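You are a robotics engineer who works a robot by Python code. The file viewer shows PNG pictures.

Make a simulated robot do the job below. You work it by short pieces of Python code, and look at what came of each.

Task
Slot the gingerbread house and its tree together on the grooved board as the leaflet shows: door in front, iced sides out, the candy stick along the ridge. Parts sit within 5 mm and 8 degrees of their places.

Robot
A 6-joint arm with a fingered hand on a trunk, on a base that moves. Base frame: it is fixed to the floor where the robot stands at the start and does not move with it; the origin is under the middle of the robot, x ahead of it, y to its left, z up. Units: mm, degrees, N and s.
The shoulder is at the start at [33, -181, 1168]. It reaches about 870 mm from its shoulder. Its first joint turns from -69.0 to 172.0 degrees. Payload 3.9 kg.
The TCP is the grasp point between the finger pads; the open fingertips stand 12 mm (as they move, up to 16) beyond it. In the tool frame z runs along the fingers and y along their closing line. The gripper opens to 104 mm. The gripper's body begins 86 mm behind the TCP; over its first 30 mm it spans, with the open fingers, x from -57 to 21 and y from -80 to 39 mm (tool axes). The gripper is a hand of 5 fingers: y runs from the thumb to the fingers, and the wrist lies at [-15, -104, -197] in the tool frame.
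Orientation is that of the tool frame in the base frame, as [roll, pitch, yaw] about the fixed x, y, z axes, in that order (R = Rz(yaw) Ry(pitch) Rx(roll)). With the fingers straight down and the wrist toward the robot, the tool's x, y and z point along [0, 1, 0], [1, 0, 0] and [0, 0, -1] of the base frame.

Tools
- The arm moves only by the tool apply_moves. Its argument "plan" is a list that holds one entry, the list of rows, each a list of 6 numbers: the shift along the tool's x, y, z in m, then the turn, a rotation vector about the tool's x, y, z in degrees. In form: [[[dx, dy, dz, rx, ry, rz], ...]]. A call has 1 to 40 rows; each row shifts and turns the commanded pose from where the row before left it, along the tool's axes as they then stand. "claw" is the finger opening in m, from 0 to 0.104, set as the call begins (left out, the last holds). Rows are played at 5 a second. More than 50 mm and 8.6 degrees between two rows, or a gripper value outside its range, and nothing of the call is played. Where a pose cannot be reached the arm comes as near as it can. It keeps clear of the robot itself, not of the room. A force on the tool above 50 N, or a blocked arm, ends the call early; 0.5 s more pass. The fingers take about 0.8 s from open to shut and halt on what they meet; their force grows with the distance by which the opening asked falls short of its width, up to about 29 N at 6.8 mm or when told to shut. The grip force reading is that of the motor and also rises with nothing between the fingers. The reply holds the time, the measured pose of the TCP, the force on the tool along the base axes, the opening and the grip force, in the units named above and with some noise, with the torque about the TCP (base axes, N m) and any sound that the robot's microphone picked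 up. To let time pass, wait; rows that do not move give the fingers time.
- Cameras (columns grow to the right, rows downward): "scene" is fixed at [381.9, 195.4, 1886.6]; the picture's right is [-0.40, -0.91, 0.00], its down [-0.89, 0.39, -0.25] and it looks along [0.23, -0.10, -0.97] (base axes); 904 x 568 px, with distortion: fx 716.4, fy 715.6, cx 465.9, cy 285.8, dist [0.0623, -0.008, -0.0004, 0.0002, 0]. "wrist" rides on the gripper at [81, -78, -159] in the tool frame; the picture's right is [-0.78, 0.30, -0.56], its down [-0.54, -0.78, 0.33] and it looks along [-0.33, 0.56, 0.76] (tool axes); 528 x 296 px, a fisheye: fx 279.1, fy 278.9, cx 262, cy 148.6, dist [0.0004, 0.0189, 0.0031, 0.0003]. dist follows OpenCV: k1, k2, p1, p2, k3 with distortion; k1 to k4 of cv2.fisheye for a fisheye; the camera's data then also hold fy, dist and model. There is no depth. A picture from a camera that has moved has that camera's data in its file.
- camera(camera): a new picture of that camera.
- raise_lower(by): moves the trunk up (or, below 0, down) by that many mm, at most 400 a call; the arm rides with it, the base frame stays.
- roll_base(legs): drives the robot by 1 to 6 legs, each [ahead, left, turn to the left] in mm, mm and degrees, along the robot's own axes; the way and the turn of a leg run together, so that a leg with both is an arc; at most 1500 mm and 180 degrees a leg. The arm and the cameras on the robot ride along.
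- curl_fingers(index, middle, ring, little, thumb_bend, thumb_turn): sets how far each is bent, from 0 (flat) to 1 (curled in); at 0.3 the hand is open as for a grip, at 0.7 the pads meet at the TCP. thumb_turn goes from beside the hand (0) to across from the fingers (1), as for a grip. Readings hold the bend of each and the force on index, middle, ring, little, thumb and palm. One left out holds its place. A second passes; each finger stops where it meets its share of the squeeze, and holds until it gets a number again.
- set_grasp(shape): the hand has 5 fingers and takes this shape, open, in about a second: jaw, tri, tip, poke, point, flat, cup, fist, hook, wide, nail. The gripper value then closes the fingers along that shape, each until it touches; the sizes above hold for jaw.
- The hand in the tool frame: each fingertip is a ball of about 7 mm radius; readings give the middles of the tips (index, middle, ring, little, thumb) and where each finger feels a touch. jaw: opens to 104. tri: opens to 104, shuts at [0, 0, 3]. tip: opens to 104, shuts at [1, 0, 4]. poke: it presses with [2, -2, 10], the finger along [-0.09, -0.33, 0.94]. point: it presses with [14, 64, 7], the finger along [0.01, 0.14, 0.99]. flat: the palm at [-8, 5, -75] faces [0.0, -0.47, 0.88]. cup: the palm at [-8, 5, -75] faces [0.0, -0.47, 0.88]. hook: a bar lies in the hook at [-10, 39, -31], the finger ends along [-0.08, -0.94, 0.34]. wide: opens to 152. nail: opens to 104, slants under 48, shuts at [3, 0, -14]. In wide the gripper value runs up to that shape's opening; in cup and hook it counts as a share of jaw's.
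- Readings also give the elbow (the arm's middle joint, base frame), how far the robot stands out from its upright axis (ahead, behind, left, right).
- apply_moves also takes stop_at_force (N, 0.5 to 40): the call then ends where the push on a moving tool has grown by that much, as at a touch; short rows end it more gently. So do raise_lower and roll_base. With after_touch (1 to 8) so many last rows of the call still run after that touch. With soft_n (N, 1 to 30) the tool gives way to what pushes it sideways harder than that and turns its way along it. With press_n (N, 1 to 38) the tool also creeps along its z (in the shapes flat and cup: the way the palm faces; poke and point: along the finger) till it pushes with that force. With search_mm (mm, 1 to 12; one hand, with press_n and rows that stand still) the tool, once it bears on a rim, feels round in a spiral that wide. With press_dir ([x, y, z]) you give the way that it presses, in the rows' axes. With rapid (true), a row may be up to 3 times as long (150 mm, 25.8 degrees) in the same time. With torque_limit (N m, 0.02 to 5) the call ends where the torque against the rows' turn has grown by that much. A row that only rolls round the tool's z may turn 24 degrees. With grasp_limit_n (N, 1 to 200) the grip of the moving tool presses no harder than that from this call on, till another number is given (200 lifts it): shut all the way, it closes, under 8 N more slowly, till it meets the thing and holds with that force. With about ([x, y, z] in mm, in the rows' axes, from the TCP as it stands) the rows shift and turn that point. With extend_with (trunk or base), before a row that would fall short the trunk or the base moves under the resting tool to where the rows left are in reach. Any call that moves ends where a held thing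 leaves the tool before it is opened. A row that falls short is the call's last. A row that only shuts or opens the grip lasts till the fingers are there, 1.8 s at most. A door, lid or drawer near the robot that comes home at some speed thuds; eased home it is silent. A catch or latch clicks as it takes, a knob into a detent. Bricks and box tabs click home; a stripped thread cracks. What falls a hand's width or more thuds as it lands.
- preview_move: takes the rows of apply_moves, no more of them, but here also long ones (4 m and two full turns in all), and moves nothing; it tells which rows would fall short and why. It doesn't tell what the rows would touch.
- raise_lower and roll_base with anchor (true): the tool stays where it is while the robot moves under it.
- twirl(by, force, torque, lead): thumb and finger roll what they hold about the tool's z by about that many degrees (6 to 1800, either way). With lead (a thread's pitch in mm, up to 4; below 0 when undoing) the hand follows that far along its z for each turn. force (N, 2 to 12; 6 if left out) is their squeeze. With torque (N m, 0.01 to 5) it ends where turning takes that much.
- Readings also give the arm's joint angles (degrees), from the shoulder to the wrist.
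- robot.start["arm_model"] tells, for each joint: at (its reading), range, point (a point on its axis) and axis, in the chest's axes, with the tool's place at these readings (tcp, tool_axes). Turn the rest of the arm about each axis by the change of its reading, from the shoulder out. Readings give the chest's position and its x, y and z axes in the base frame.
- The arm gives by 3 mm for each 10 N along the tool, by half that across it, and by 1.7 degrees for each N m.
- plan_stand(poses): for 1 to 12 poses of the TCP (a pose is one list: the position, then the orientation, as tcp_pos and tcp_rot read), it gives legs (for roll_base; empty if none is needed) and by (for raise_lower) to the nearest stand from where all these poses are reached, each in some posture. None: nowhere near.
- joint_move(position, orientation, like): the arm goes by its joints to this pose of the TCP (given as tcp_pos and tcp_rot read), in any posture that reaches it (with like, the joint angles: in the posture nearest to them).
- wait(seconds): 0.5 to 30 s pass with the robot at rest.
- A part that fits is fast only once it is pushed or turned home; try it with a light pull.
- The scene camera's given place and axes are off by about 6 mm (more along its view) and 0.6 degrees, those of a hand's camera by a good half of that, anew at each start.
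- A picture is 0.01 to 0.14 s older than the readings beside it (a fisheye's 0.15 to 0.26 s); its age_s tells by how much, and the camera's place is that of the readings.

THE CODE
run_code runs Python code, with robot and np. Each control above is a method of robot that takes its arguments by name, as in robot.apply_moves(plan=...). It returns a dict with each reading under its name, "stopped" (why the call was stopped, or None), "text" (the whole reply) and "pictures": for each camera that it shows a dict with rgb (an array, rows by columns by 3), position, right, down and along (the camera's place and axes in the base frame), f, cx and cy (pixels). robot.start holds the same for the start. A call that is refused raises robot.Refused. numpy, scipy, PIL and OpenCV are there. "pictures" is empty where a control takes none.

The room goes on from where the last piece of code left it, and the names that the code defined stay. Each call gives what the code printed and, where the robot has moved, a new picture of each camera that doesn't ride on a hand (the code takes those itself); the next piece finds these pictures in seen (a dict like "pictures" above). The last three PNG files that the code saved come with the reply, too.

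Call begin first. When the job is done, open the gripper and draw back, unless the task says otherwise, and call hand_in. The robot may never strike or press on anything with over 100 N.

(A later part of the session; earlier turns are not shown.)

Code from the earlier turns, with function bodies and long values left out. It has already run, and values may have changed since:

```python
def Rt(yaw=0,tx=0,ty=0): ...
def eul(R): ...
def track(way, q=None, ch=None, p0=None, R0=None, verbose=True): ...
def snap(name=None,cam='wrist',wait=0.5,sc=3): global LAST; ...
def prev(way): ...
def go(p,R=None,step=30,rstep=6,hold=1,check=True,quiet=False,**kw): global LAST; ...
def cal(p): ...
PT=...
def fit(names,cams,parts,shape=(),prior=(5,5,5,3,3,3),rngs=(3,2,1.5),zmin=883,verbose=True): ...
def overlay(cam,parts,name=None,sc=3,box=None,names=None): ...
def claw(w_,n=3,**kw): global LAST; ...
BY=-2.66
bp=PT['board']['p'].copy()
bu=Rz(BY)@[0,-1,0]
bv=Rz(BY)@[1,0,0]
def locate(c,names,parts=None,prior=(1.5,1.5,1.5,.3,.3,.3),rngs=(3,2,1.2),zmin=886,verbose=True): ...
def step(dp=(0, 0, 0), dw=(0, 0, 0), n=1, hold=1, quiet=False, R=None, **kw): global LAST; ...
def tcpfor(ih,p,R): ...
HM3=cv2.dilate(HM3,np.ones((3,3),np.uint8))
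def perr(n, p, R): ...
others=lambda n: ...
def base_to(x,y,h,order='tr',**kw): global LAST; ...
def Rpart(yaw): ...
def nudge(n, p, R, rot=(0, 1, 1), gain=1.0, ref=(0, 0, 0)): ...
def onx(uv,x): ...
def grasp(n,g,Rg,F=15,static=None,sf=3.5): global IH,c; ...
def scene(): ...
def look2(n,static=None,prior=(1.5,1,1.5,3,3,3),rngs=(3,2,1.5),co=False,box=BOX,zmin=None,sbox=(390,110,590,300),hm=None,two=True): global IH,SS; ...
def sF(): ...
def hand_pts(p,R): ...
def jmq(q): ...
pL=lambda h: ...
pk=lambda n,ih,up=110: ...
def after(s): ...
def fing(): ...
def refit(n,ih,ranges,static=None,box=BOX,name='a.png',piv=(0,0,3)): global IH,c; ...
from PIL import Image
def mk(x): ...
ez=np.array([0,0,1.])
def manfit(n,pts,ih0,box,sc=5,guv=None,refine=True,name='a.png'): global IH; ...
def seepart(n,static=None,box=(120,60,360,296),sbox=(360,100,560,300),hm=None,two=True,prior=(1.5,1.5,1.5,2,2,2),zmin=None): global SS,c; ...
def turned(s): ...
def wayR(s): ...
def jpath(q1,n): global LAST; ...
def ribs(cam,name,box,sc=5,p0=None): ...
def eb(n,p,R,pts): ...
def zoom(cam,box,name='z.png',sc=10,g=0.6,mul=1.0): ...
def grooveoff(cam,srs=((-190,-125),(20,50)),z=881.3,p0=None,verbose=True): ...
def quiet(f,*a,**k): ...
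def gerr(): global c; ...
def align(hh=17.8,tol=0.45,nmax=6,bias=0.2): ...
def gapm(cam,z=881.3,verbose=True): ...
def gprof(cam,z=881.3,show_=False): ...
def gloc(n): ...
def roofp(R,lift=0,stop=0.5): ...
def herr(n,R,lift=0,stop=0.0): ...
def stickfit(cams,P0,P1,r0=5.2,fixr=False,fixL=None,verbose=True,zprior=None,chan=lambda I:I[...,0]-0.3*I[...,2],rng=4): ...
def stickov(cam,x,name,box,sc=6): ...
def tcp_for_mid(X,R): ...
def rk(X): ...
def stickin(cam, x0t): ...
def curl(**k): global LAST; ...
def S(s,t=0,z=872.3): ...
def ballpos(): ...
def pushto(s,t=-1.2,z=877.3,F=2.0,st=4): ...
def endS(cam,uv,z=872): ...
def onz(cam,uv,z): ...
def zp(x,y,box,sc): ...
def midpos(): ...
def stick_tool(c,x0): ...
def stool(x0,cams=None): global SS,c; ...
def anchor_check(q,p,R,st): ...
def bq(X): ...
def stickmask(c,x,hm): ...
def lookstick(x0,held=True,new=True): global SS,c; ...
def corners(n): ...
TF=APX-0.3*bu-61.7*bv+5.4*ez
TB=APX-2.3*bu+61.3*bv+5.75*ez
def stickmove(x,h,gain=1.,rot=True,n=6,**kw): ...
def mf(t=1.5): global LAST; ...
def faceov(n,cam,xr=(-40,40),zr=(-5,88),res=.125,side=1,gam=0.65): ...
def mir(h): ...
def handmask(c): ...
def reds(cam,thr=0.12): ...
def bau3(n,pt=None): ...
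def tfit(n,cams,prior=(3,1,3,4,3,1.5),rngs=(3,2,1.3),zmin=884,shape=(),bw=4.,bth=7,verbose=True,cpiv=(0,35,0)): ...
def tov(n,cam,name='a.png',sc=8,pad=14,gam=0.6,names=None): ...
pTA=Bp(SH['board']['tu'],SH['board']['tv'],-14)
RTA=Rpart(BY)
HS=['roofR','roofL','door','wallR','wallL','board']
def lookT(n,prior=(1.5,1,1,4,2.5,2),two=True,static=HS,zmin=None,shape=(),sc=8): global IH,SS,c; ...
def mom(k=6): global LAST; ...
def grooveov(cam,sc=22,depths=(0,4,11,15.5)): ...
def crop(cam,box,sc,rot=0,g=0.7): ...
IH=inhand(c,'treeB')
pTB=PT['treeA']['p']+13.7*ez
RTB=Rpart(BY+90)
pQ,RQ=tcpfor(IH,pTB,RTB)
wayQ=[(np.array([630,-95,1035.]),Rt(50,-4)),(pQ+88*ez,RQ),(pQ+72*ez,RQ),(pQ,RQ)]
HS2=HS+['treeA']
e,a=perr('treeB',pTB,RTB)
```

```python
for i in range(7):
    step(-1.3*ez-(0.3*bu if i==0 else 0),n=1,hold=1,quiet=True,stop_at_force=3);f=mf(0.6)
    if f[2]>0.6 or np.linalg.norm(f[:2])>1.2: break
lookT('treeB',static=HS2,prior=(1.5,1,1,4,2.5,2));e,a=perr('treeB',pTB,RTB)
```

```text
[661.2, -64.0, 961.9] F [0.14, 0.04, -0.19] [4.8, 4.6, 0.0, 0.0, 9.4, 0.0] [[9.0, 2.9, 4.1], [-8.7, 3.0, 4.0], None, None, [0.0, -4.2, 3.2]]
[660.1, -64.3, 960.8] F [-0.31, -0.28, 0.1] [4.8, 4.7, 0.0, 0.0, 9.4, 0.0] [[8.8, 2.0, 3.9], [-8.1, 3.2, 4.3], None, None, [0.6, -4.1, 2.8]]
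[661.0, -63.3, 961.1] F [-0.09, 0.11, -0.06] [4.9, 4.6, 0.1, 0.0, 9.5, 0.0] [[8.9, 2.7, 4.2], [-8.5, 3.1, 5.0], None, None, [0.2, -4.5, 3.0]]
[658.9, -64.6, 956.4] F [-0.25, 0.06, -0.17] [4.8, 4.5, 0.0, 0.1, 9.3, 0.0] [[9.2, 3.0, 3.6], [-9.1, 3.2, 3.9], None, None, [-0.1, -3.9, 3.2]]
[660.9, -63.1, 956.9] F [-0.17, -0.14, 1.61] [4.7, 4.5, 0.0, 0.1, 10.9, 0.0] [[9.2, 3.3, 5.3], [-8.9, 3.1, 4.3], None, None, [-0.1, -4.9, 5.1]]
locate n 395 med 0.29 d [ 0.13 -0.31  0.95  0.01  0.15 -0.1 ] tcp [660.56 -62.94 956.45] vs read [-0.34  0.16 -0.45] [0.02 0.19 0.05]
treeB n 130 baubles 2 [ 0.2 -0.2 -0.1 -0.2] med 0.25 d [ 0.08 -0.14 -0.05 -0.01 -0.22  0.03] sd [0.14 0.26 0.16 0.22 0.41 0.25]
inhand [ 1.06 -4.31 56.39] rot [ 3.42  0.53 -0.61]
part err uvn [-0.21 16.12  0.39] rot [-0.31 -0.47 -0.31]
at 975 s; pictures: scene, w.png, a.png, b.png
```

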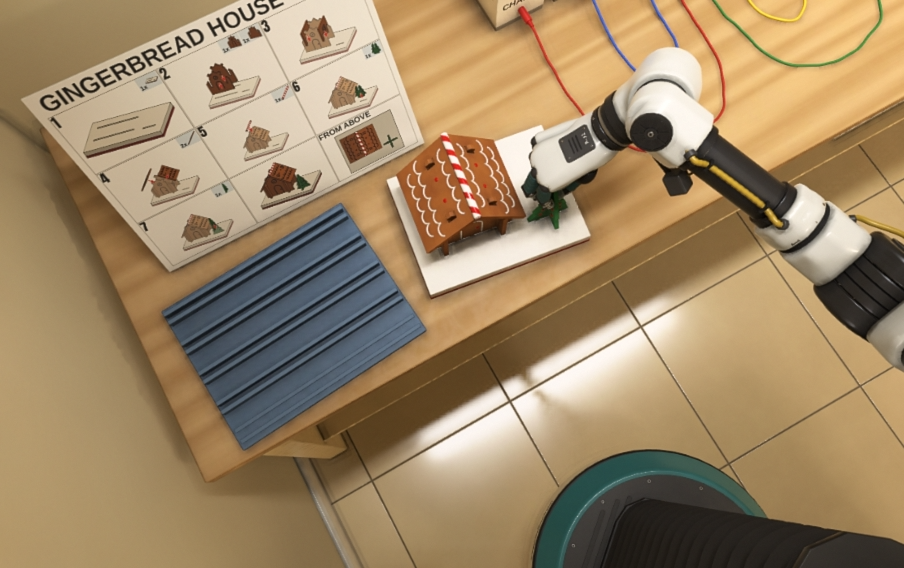

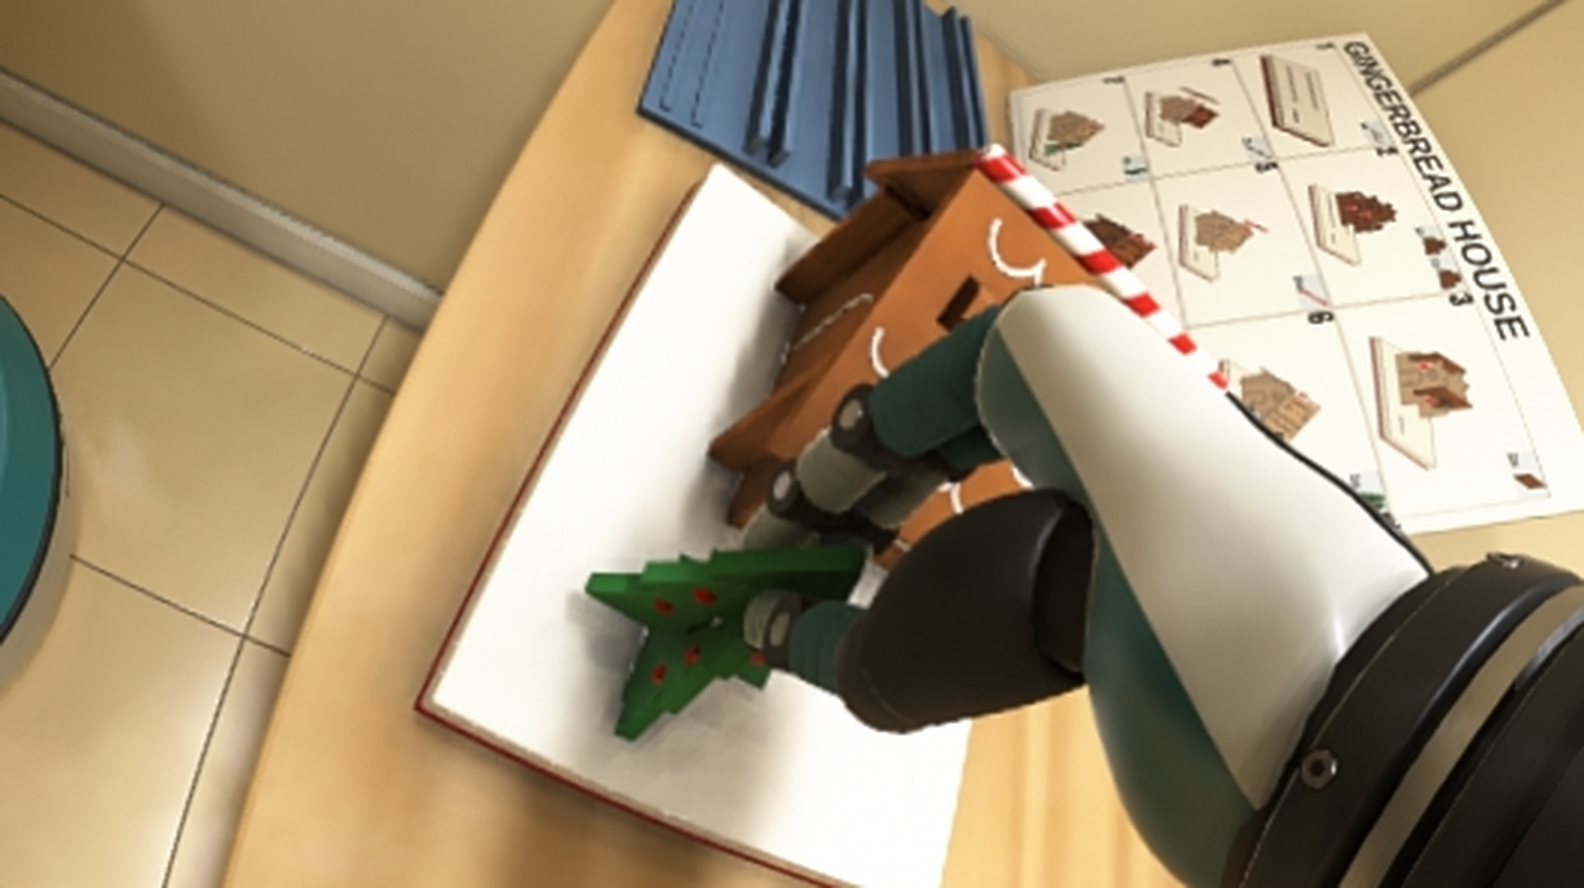

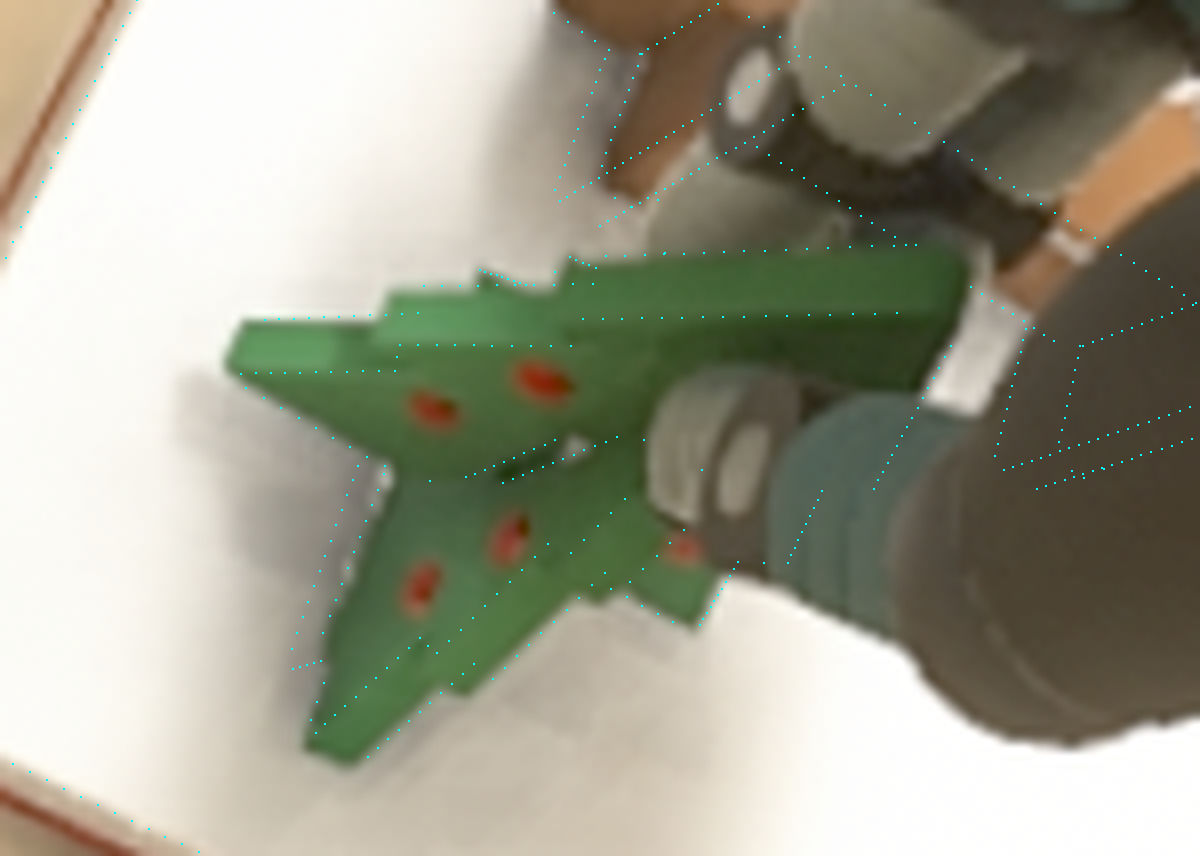

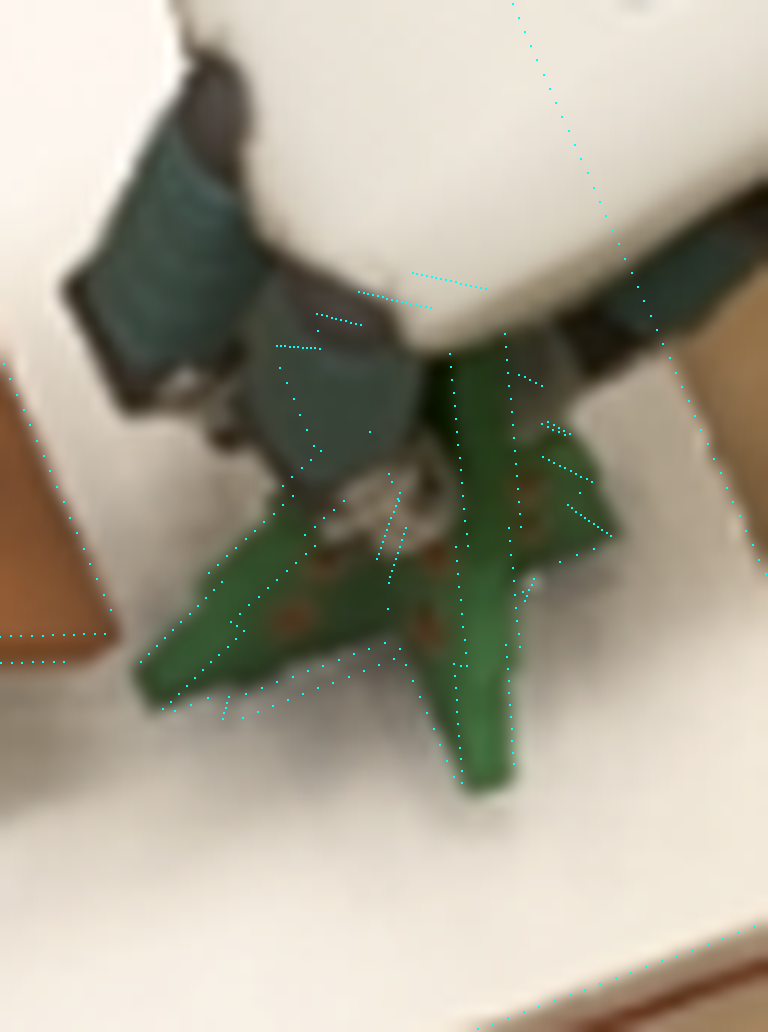

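```python
step(1.5*ez,n=1,hold=2,quiet=True);mf(0.6)
claw(0,n=4,grasp_limit_n=3);claw(0,n=4,grasp_limit_n=1.5)
lookT('treeB',static=HS2,prior=(1.5,2,1,4,2.5,2));e,a=perr('treeB',pTB,RTB)
claw(7,n=5);mf(1)
c=cal(snap('w.png'));SS=scene();c['hm']=HM3;c=locate(c,HS);c['hm']=np.zeros_like(HM3)
PT['treeB']=dict(PT['treeB'],p=pTB.copy(),R=RTB.copy())
tfit('treeB',[c,SS],prior=(2,3,2,4,6,3),zmin=884.5);perr('treeB',pTB,RTB)
tov('treeB',c,'a.png',8,pad=30);tov('treeB',SS,'b.png',12,pad=22,gam=0.8)
```

```text
[660.1, -64.2, 957.3] F [0.24, -0.1, -0.26] [4.8, 4.6, 0.0, 0.0, 9.4, 0.1] [[9.7, 3.7, 3.7], [-8.7, 2.3, 4.1], None, None, [0.0, -3.7, 3.5]]
w 3.1 F 3.1 [1.8, 2.1, 0.0, 0.0, 3.9, 0.0] [[8.5, 7.2, 4.0], [-8.8, 8.8, 4.8], [-25.4, -5.9, -62.2], [-36.7, -7.7, -68.5], [-0.1, -9.7, 3.3]] [-0.2, -1.4, -0.8] None
w 2.0 F 1.2 [1.3, 1.2, 0.0, 0.0, 2.5, 0.0] [[8.5, 7.6, 4.8], [-8.8, 8.8, 4.8], [-25.1, -5.8, -58.9], [-36.0, -8.0, -64.4], [-0.3, -10.5, 2.7]] [0.3, 0.3, 0.5] None
locate n 401 med 0.33 d [-0.88 -0.65  1.33  0.04 -0.12  0.01] tcp [660.25 -62.93 957.14] vs read [ 0.15  1.27 -0.16] [ 0.08 -0.04 -0.04]
treeB n 135 baubles 2 [ 0.4 -0.1 -0.2 -0.2] med 0.20 d [ 0.51 -0.46  0.82  0.26  0.76  1.52] sd [0.14 0.28 0.16 0.21 0.38 0.26]
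inhand [-0.38 -4.97 56.82] rot [ 3.15 -0.96 -1.41]
part err uvn [ 1.24 16.35  0.89] rot [0.12 0.31 1.54]
w 5.2 F 0.1 [0.1, 0.0, 0.0, 0.1, 0.1, 0.0] [[9.0, 11.2, 5.3], [-9.1, 11.6, 3.9], [-25.1, -6.8, -54.7], [-36.8, -8.2, -61.5], [-0.5, -11.8, 2.8]] [-0.7, -0.6, -0.8] None
[660.1, -64.2, 957.3] F [0.26, 0.11, -0.07] [0.0, 0.0, 0.0, 0.0, 0.1, 0.0] None
locate n 353 med 0.25 d [-3.21 -1.54  2.56  0.29 -0.44  0.39] tcp [659.8  -62.49 955.79] vs read [-0.3   1.71 -1.51] [-0.1  -0.56 -0.02]
treeB n 116 baubles 2 [ 0.2  0.  -0.6 -0. ] med 0.29 d [-0.54 -0.93  0.37 -0.67  0.8   0.63] sd [0.17 0.33 0.23 0.36 0.67 0.4 ]
part err uvn [-0.16 -0.92  0.78] rot [-0.67  0.8   0.63]
at 982 s; pictures: scene, w.png, a.png, b.png
```

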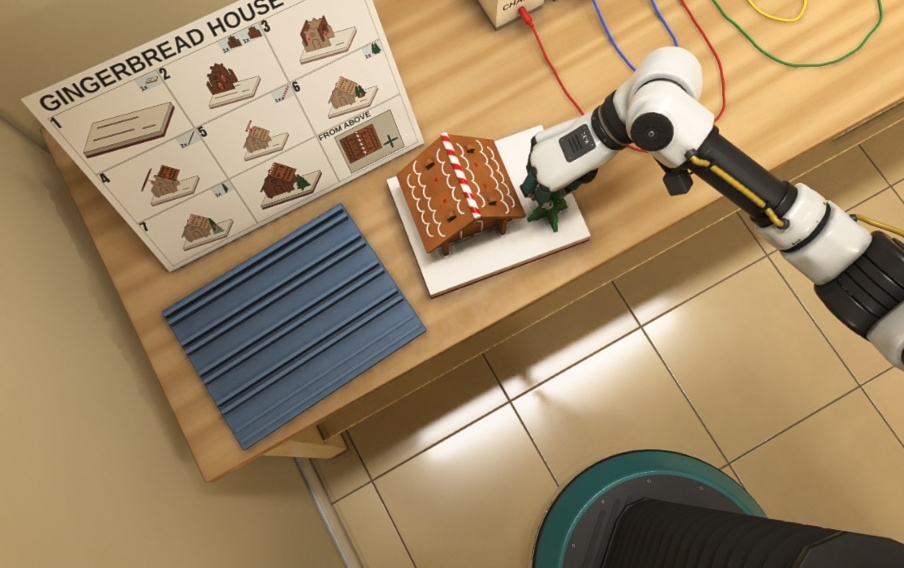

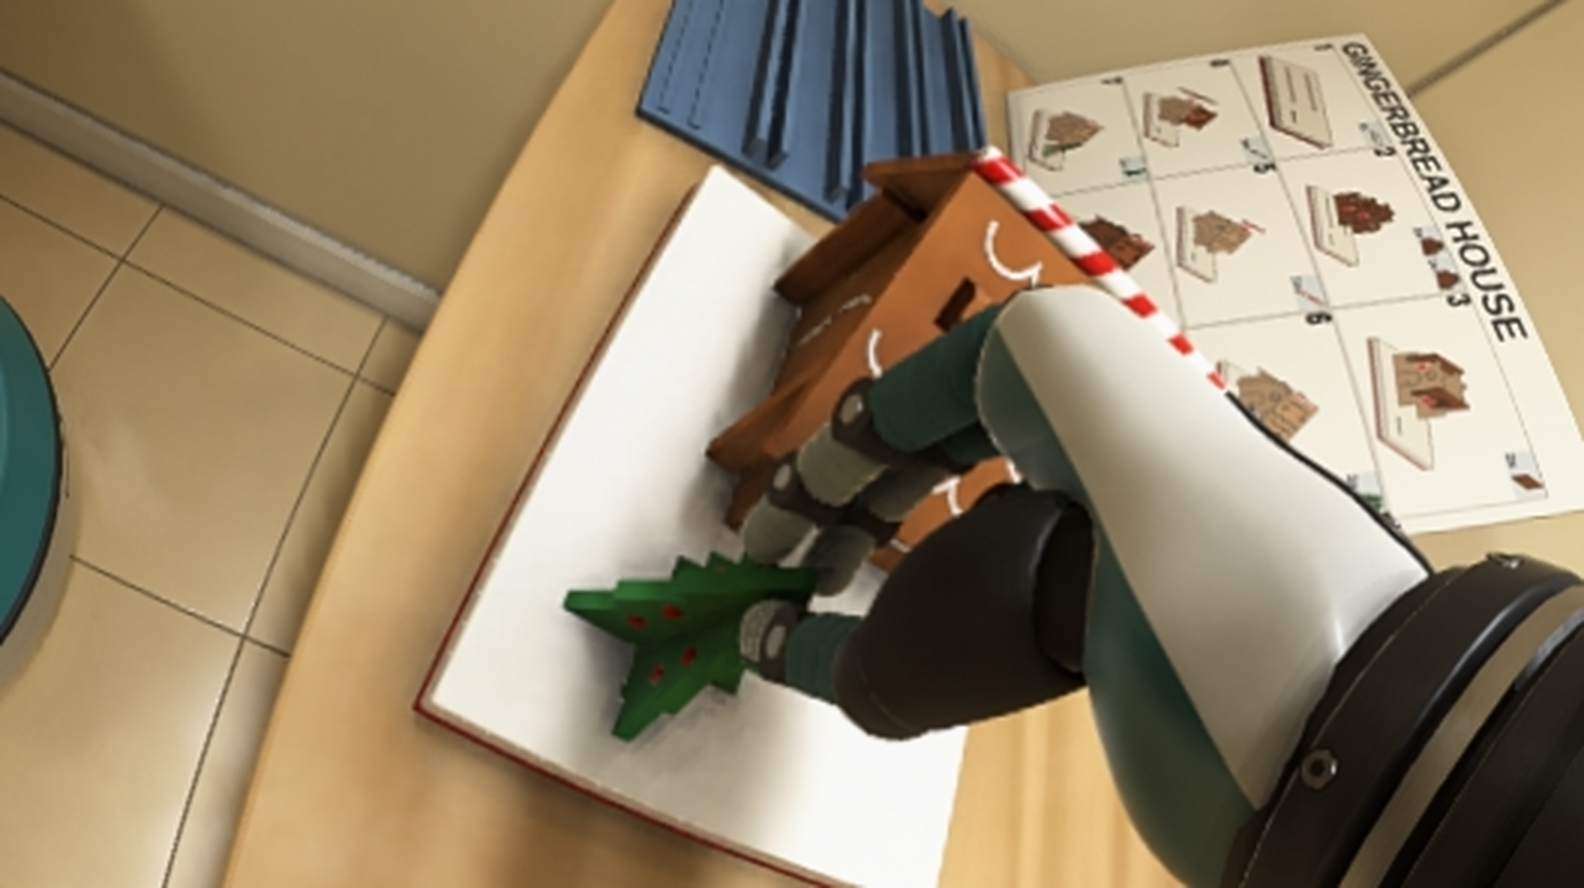

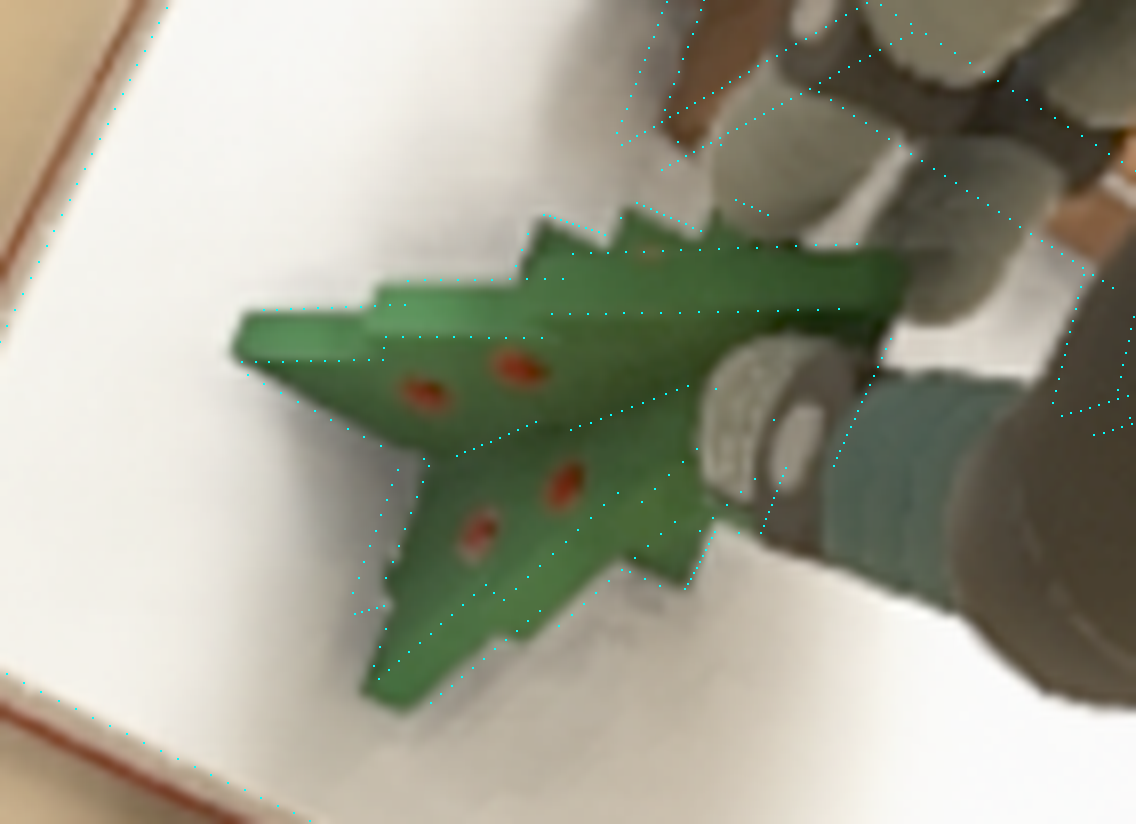

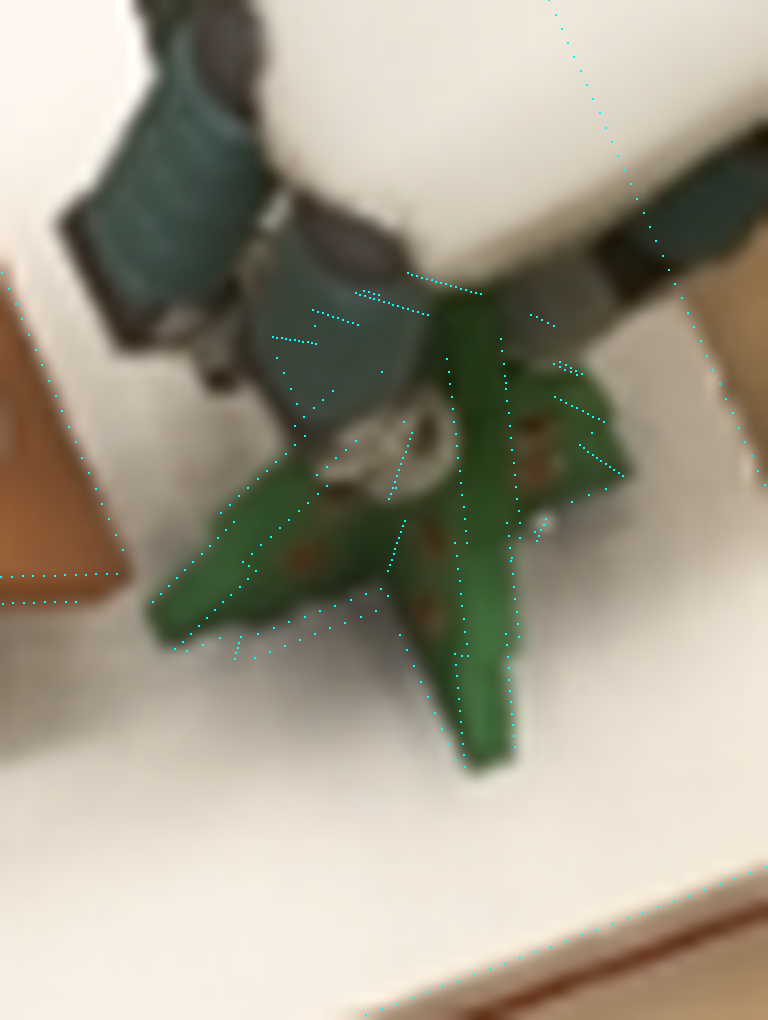

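```python
claw(16,n=4,grasp_limit_n=9)
step(np.array([0,-2,60.]),n=8,stop_at_force=2.5);fing()
go(np.array([620,-100,1035.]),Rt(50,-4),step=15,quiet=True)
w=[(np.array([570,-120,1010.]),Rt(5,-18))]
track(w);go(*w[0],step=20)
c=cal(snap('w.png'));SS=scene();c['hm']=HM3;cF1=locate(c,['board']);SF=SS
zoom(SS,(380,110,600,305),'z.png',sc=6,g=0.85)
```

```text
w 12.2 F 0.0 [0.0, 0.0, 0.0, 0.0, 0.0, 0.0] [[9.5, 15.2, 5.3], [-8.9, 15.3, 3.7], [-25.1, -6.8, -54.7], [-37.2, -9.2, -61.1], [0.1, -16.1, 2.9]] [0.2, 0.3, 0.0] None
{'stopped': None, 'tcp_pos': [659.7, -65.0, 1017.9], 'tcp_rot': [176.8, 0.5, 176.3], 'contact_force': [-0.3, -0.1, -0.1], 'mean force': None, 'gripper_width': 12.2, 'grip_force': 0.1}
[[9.5, 15.2, 5.3], [-8.9, 15.3, 3.7], [-25.1, -6.8, -54.7], [-37.2, -9.2, -61.1], [0.1, -16.1, 2.9]] [0.0, 0.0, 0.1, 0.1, 0.0, 0.1] None 0.1
[ 570. -120. 1010.] margin 20 err 0.2 [ -9.  34. 124. -10. -77.  56.]
{'clock': 991.5, 'stopped': None, 'tcp_pos': [571.4, -120.0, 1008.4], 'tcp_rot': [161.9, -0.3, 95.0], 'contact_force': [0.6, -0.2, 0.7], 'gripper_width': 12.2, 'grip_force': 0.1, 'joint angles': [-8.9, 32.8, 0.0, 124.1, -11.0, -77.4, 55.2]}
locate n 214 med 0.08 d [ 0.94 -0.87 -0.42  0.21  0.22  0.04] tcp [ 571.69 -119.58 1008.56] vs read [0.09 0.42 0.46] [0.02 0.23 0.01]
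at 992 s; pictures: scene, w.png, z.png
```

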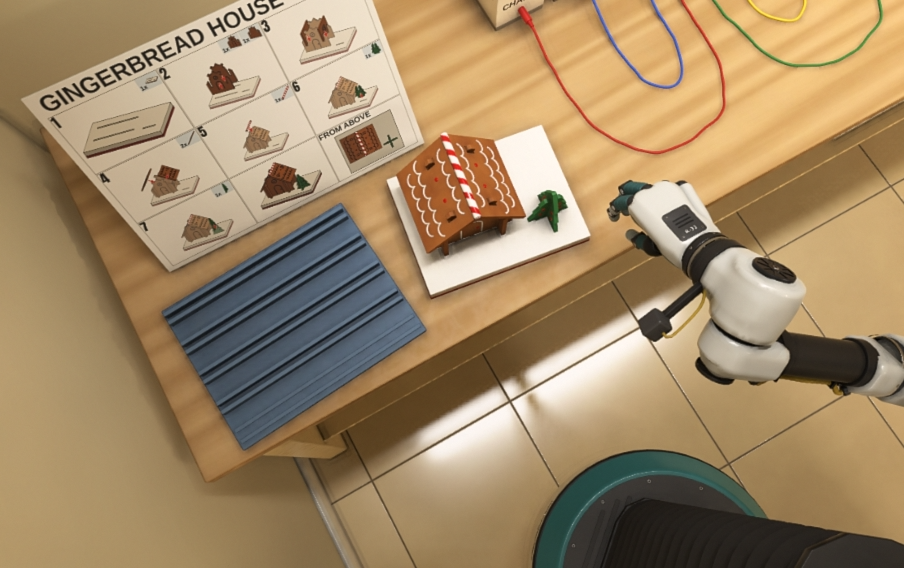

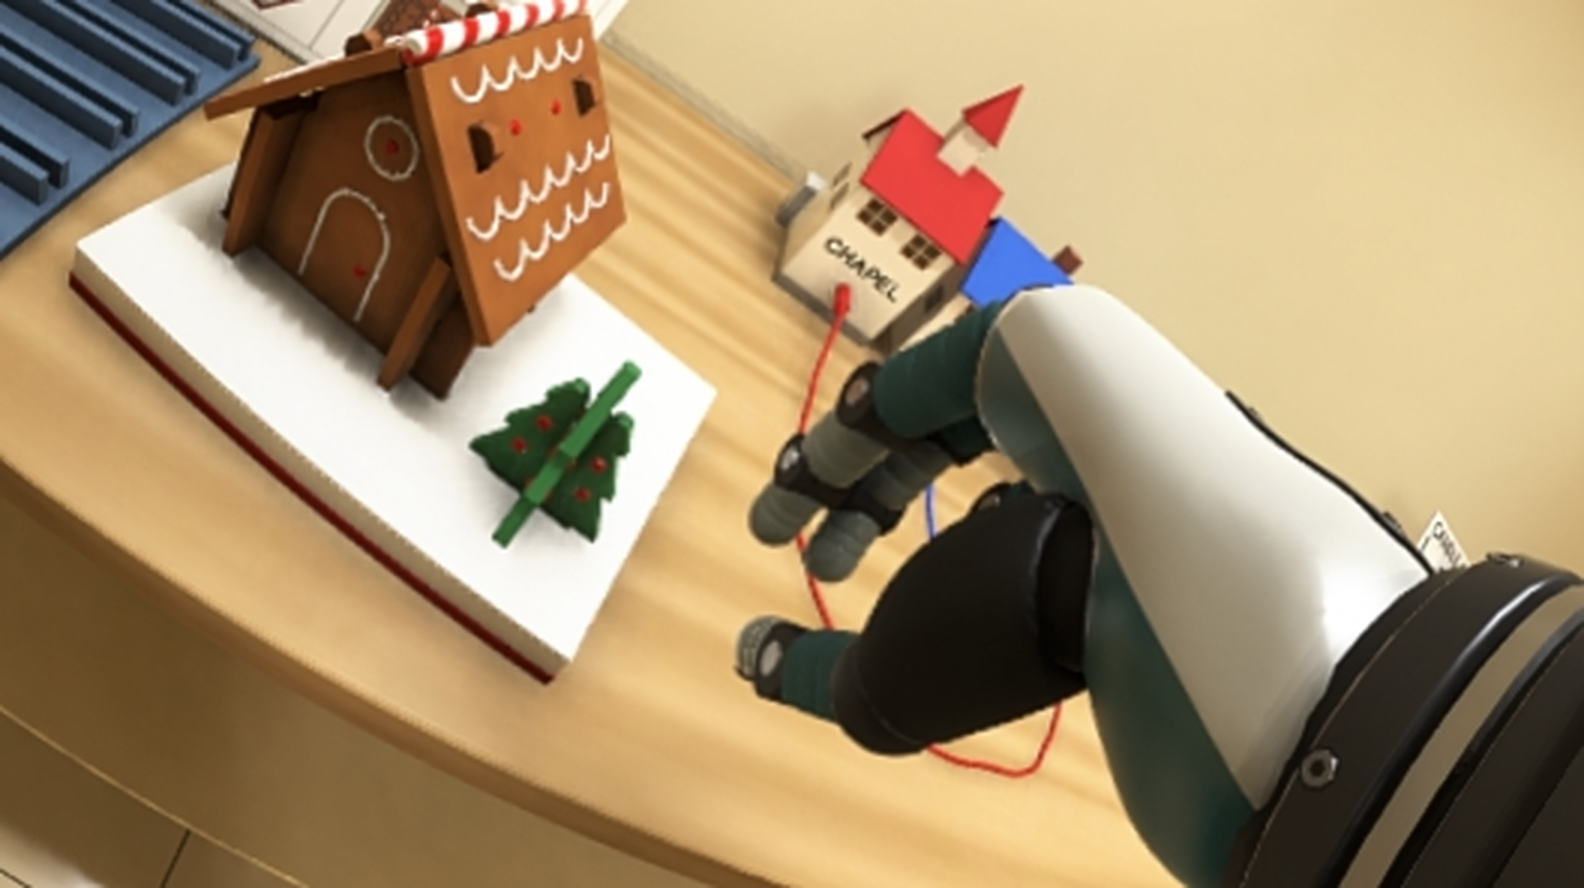

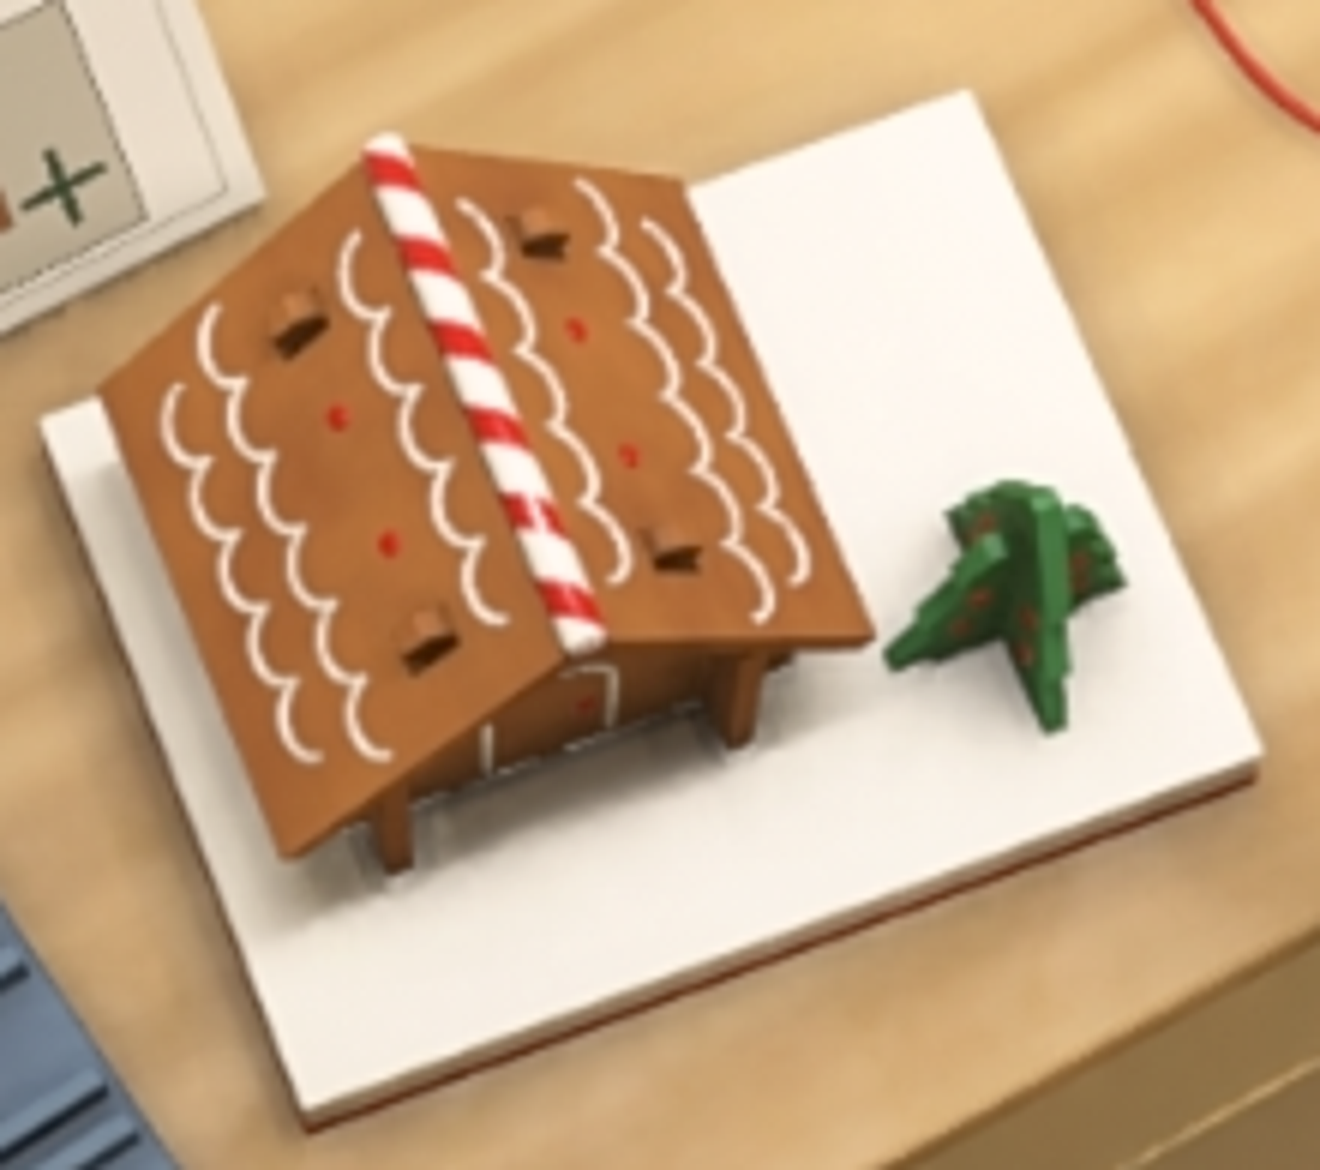

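```python
PT0={k:dict(v) for k,v in PT.items()}
cF1['hm']=HM3
for n in ('treeA','treeB'):
    cF1['hm']=np.zeros_like(HM3);tfit(n,[cF1,SF],prior=(2,2,2,3,3,3),zmin=884.5,verbose=False)
perr('treeA',pTA,RTA);perr('treeB',pTA+14*ez,RTB)
cF1['hm']=HM3
for n in ('roofL','roofR','door','wallL','wallR'):
    try: fit([n],[cF1,SF],PT,prior=(1.5,1.5,1.5,1,1,1),rngs=(2,1.3),zmin=886)
    except Exception as e: print(n,e)
for n in ('door','star','wallL','wallR','roofL','roofR'):
    p_=PT[n]['p']-bp;Rb_=np.c_[bu,bv,ez];print(n,(p_@Rb_).round(1),'normal',(PT[n]['R'][:,2]@Rb_).round(3),'up',(PT[n]['R'][:,1]@Rb_).round(3))
x=stickfit([cF1,SF],TF+1*ez,TB+1*ez,r0=4.8,fixr=True,chan=lambda I:I[...,0]*0.6+I[...,2]*0.6,rng=3);print(bq(x[:3]),bq(x[3:6]))
stickov(SF,x,'c.png',(425,115,515,235),8)
overlay(cF1,PT,'a.png',6,(10,0,250,235))
I0=robot.start['pictures']['scene']['rgb'];Image.fromarray(np.vstack([I0,SF['rgb']])).save('b.png')
```

```text
part err uvn [ 0.67  0.07 -0.61] rot [ 0.    0.43 -0.12]
part err uvn [0.19 0.32 1.5 ] rot [-0.22 -0.25  0.09]
n 274 med 0.28
  roofL d [-1.23 -0.38 -1.23 -0.53 -1.41  0.89] sd [0.18 0.2  0.17 0.13 0.15 0.21]
n 295 med 0.16
  roofR d [-0.48 -0.37  0.32  0.24  0.42 -0.55] sd [0.19 0.16 0.16 0.14 0.08 0.15]
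n 66 med 0.12
  door d [ 1.09  0.27 -0.12 -0.79 -0.14  0.01] sd [0.22 0.65 0.42 0.42 0.34 0.33]
n 93 med 0.08
  wallL d [ 0.86  0.27  0.67 -0.5   0.64 -0.2 ] sd [0.25 1.24 0.72 0.29 0.7  0.58]
n 90 med 0.13
  wallR d [-0.74  0.33 -0.86 -0.14  0.19  0.22] sd [0.31 0.71 0.78 0.41 0.74 0.58]
door [  0.  -40.3 -15.2] normal [-0.   -1.    0.01] up [0.   0.01 1.  ]
star [ -0.3  39.9 -15.5] normal [0.01 1.   0.  ] up [ 0. -0.  1.]
wallL [43.6  0.1 -1.8] normal [ 1.   -0.01 -0.  ] up [0. 0. 1.]
wallR [-43.7  -0.2  -1.4] normal [-1.    0.01  0.  ] up [0. 0. 1.]
roofL [-71.4  -0.   52.8] normal [-0.7   0.03  0.71] up [0.71 0.03 0.7 ]
roofR [70.8 -0.2 54.8] normal [0.71 0.01 0.7 ] up [-0.7  -0.    0.71]
stick [ 655.44   51.84 1012.04] [ 778.35   46.76 1012.43] r 4.72 n [58, 76] med 0.38
[  0.2 -61.7   8.1] [-0.4 61.3  8.5]
at 992 s; pictures: c.png, a.png, b.png
```

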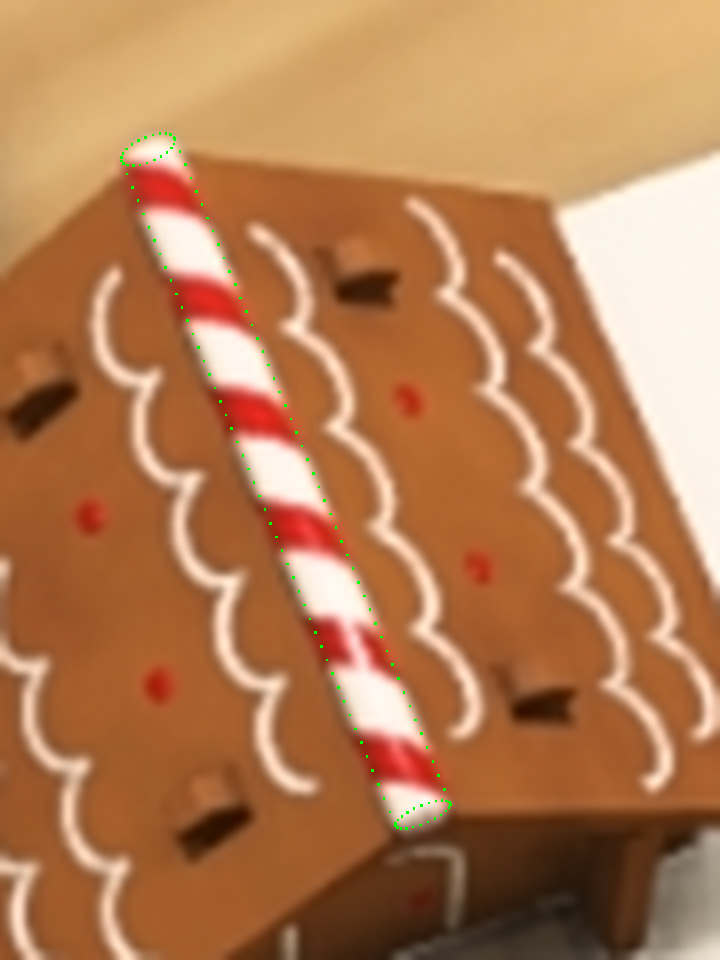

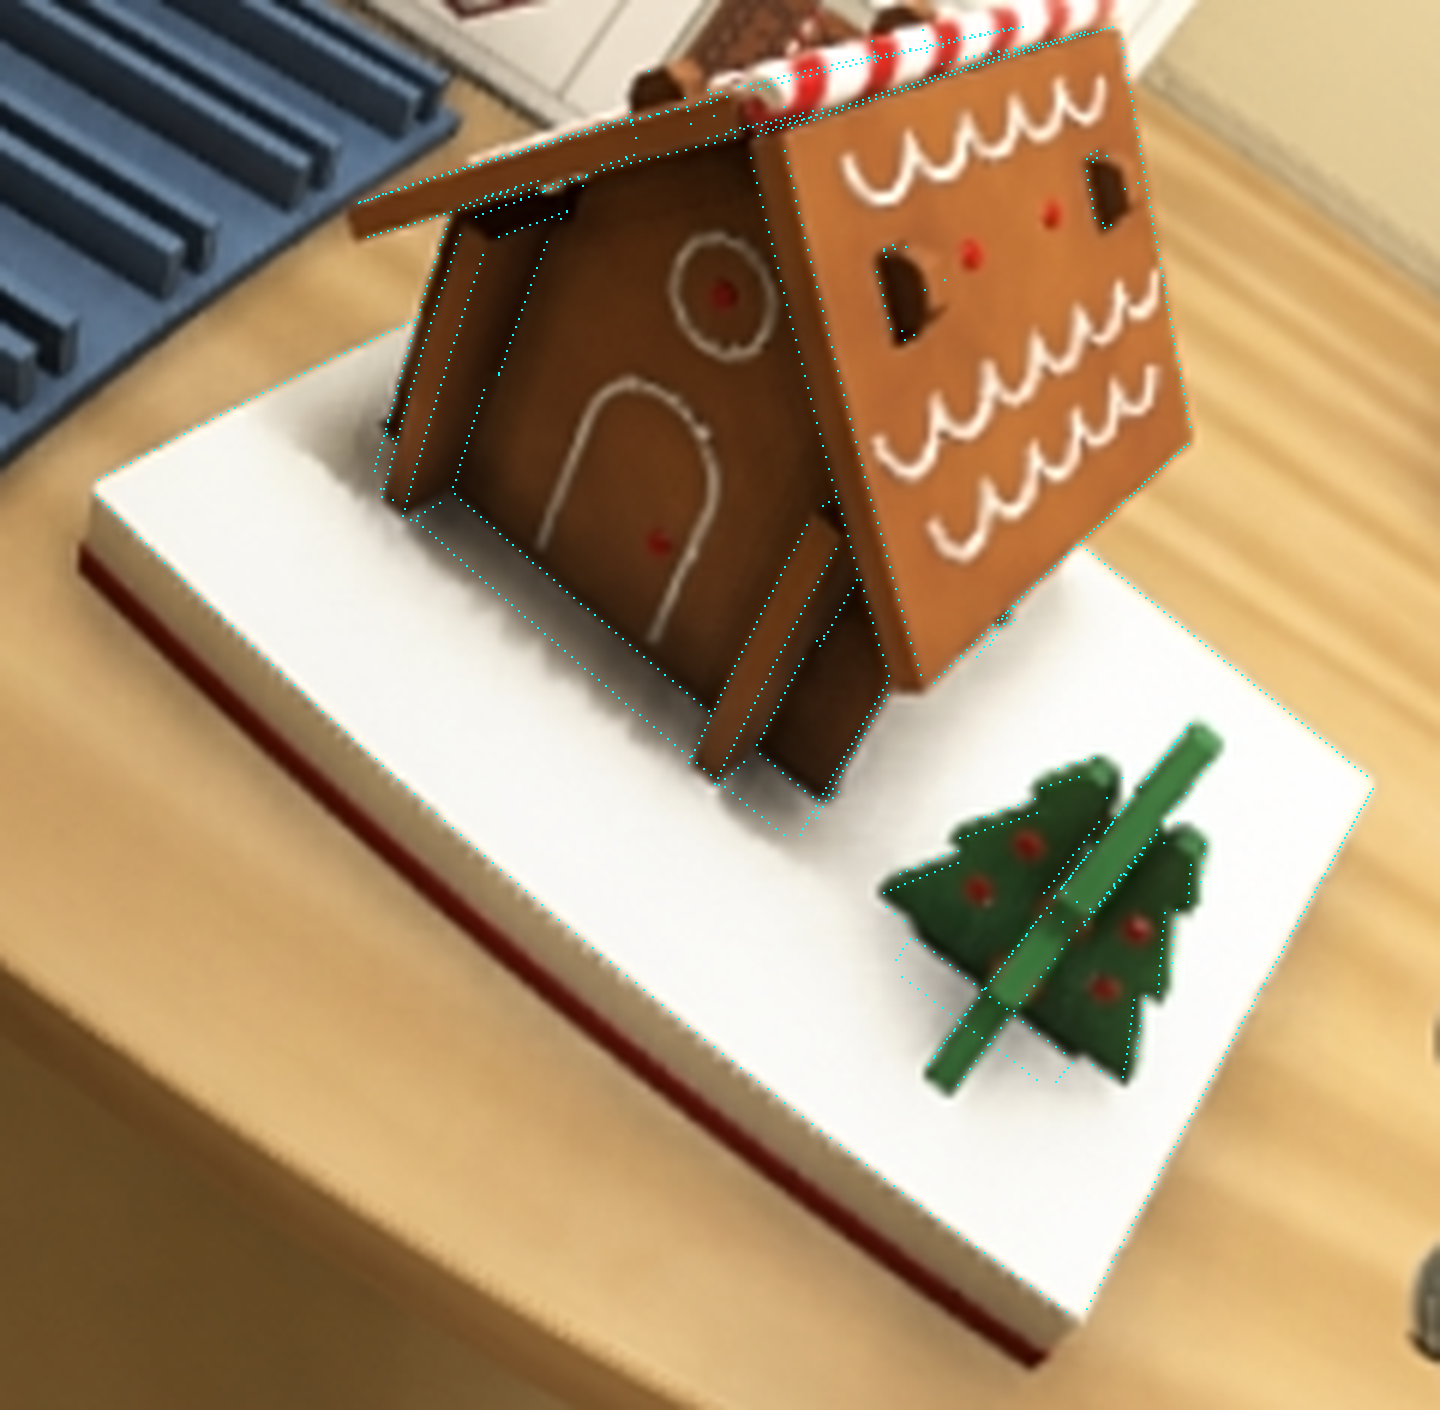

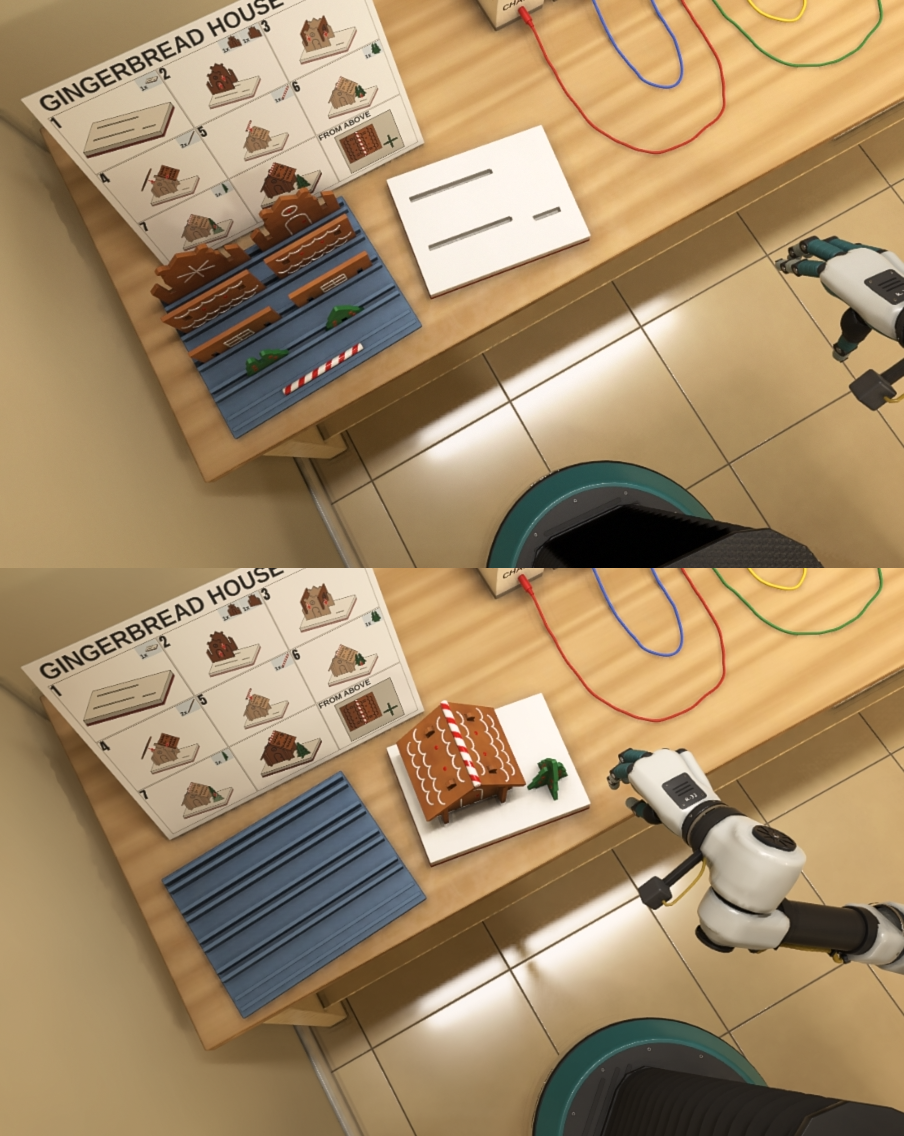

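```python
base_to(-90,-130,40,order='tr')
claw(100,n=6,grasp_limit_n=200)
LAST=robot.wait(seconds=8);print(LAST['tcp_pos'],LAST['gripper_width'],LAST['mean force'])
SE2=scene()
d=np.abs(SE2['rgb'].astype(float)/SE2['rgb'][125:295,385:595].mean()-SF['rgb'].astype(float)/SF['rgb'][125:295,385:595].mean())[125:295,385:590].mean(2)
print('change over the board',d.mean().round(3),np.percentile(d,99.9).round(3))
zoom(SE2,(380,110,600,305),'z.png',sc=6,g=0.85)
```

```text
{'stopped': "stopped in leg 1: the robot was blocked (the scanner: something stands in the base's way); the commanded pose is now the measured one", 'tcp_pos': [540.2, -128.7, 1007.9], 'tcp_rot': [161.9, -0.3, 95.0], 'robot x, y, heading': [-53.1, -116.1, 44.4], 'chest position': [-68.2, -140.2, 1325.0], 'joint angles': [-8.8, 32.8, 0.0, 124.0, -11.0, -77.3, 55.2], 'contact_force': [-0.1, 0.8, 0.6]}
w 100.5 F 0.0 [0.0, 0.0, 0.0, 0.0, 0.1, 0.0] [[7.5, 55.4, 3.9], [-9.4, 56.3, 3.9], [-25.1, -6.8, -54.7], [-37.2, -9.2, -61.1], [0.7, -58.3, 1.8]] [0.1, -0.4, 0.4] None
[540.1, -128.7, 1007.9] 100.5 [0.07, -0.17, -0.05]
change over the board 0.007 0.074
at 1005 s; pictures: scene, z.png
```

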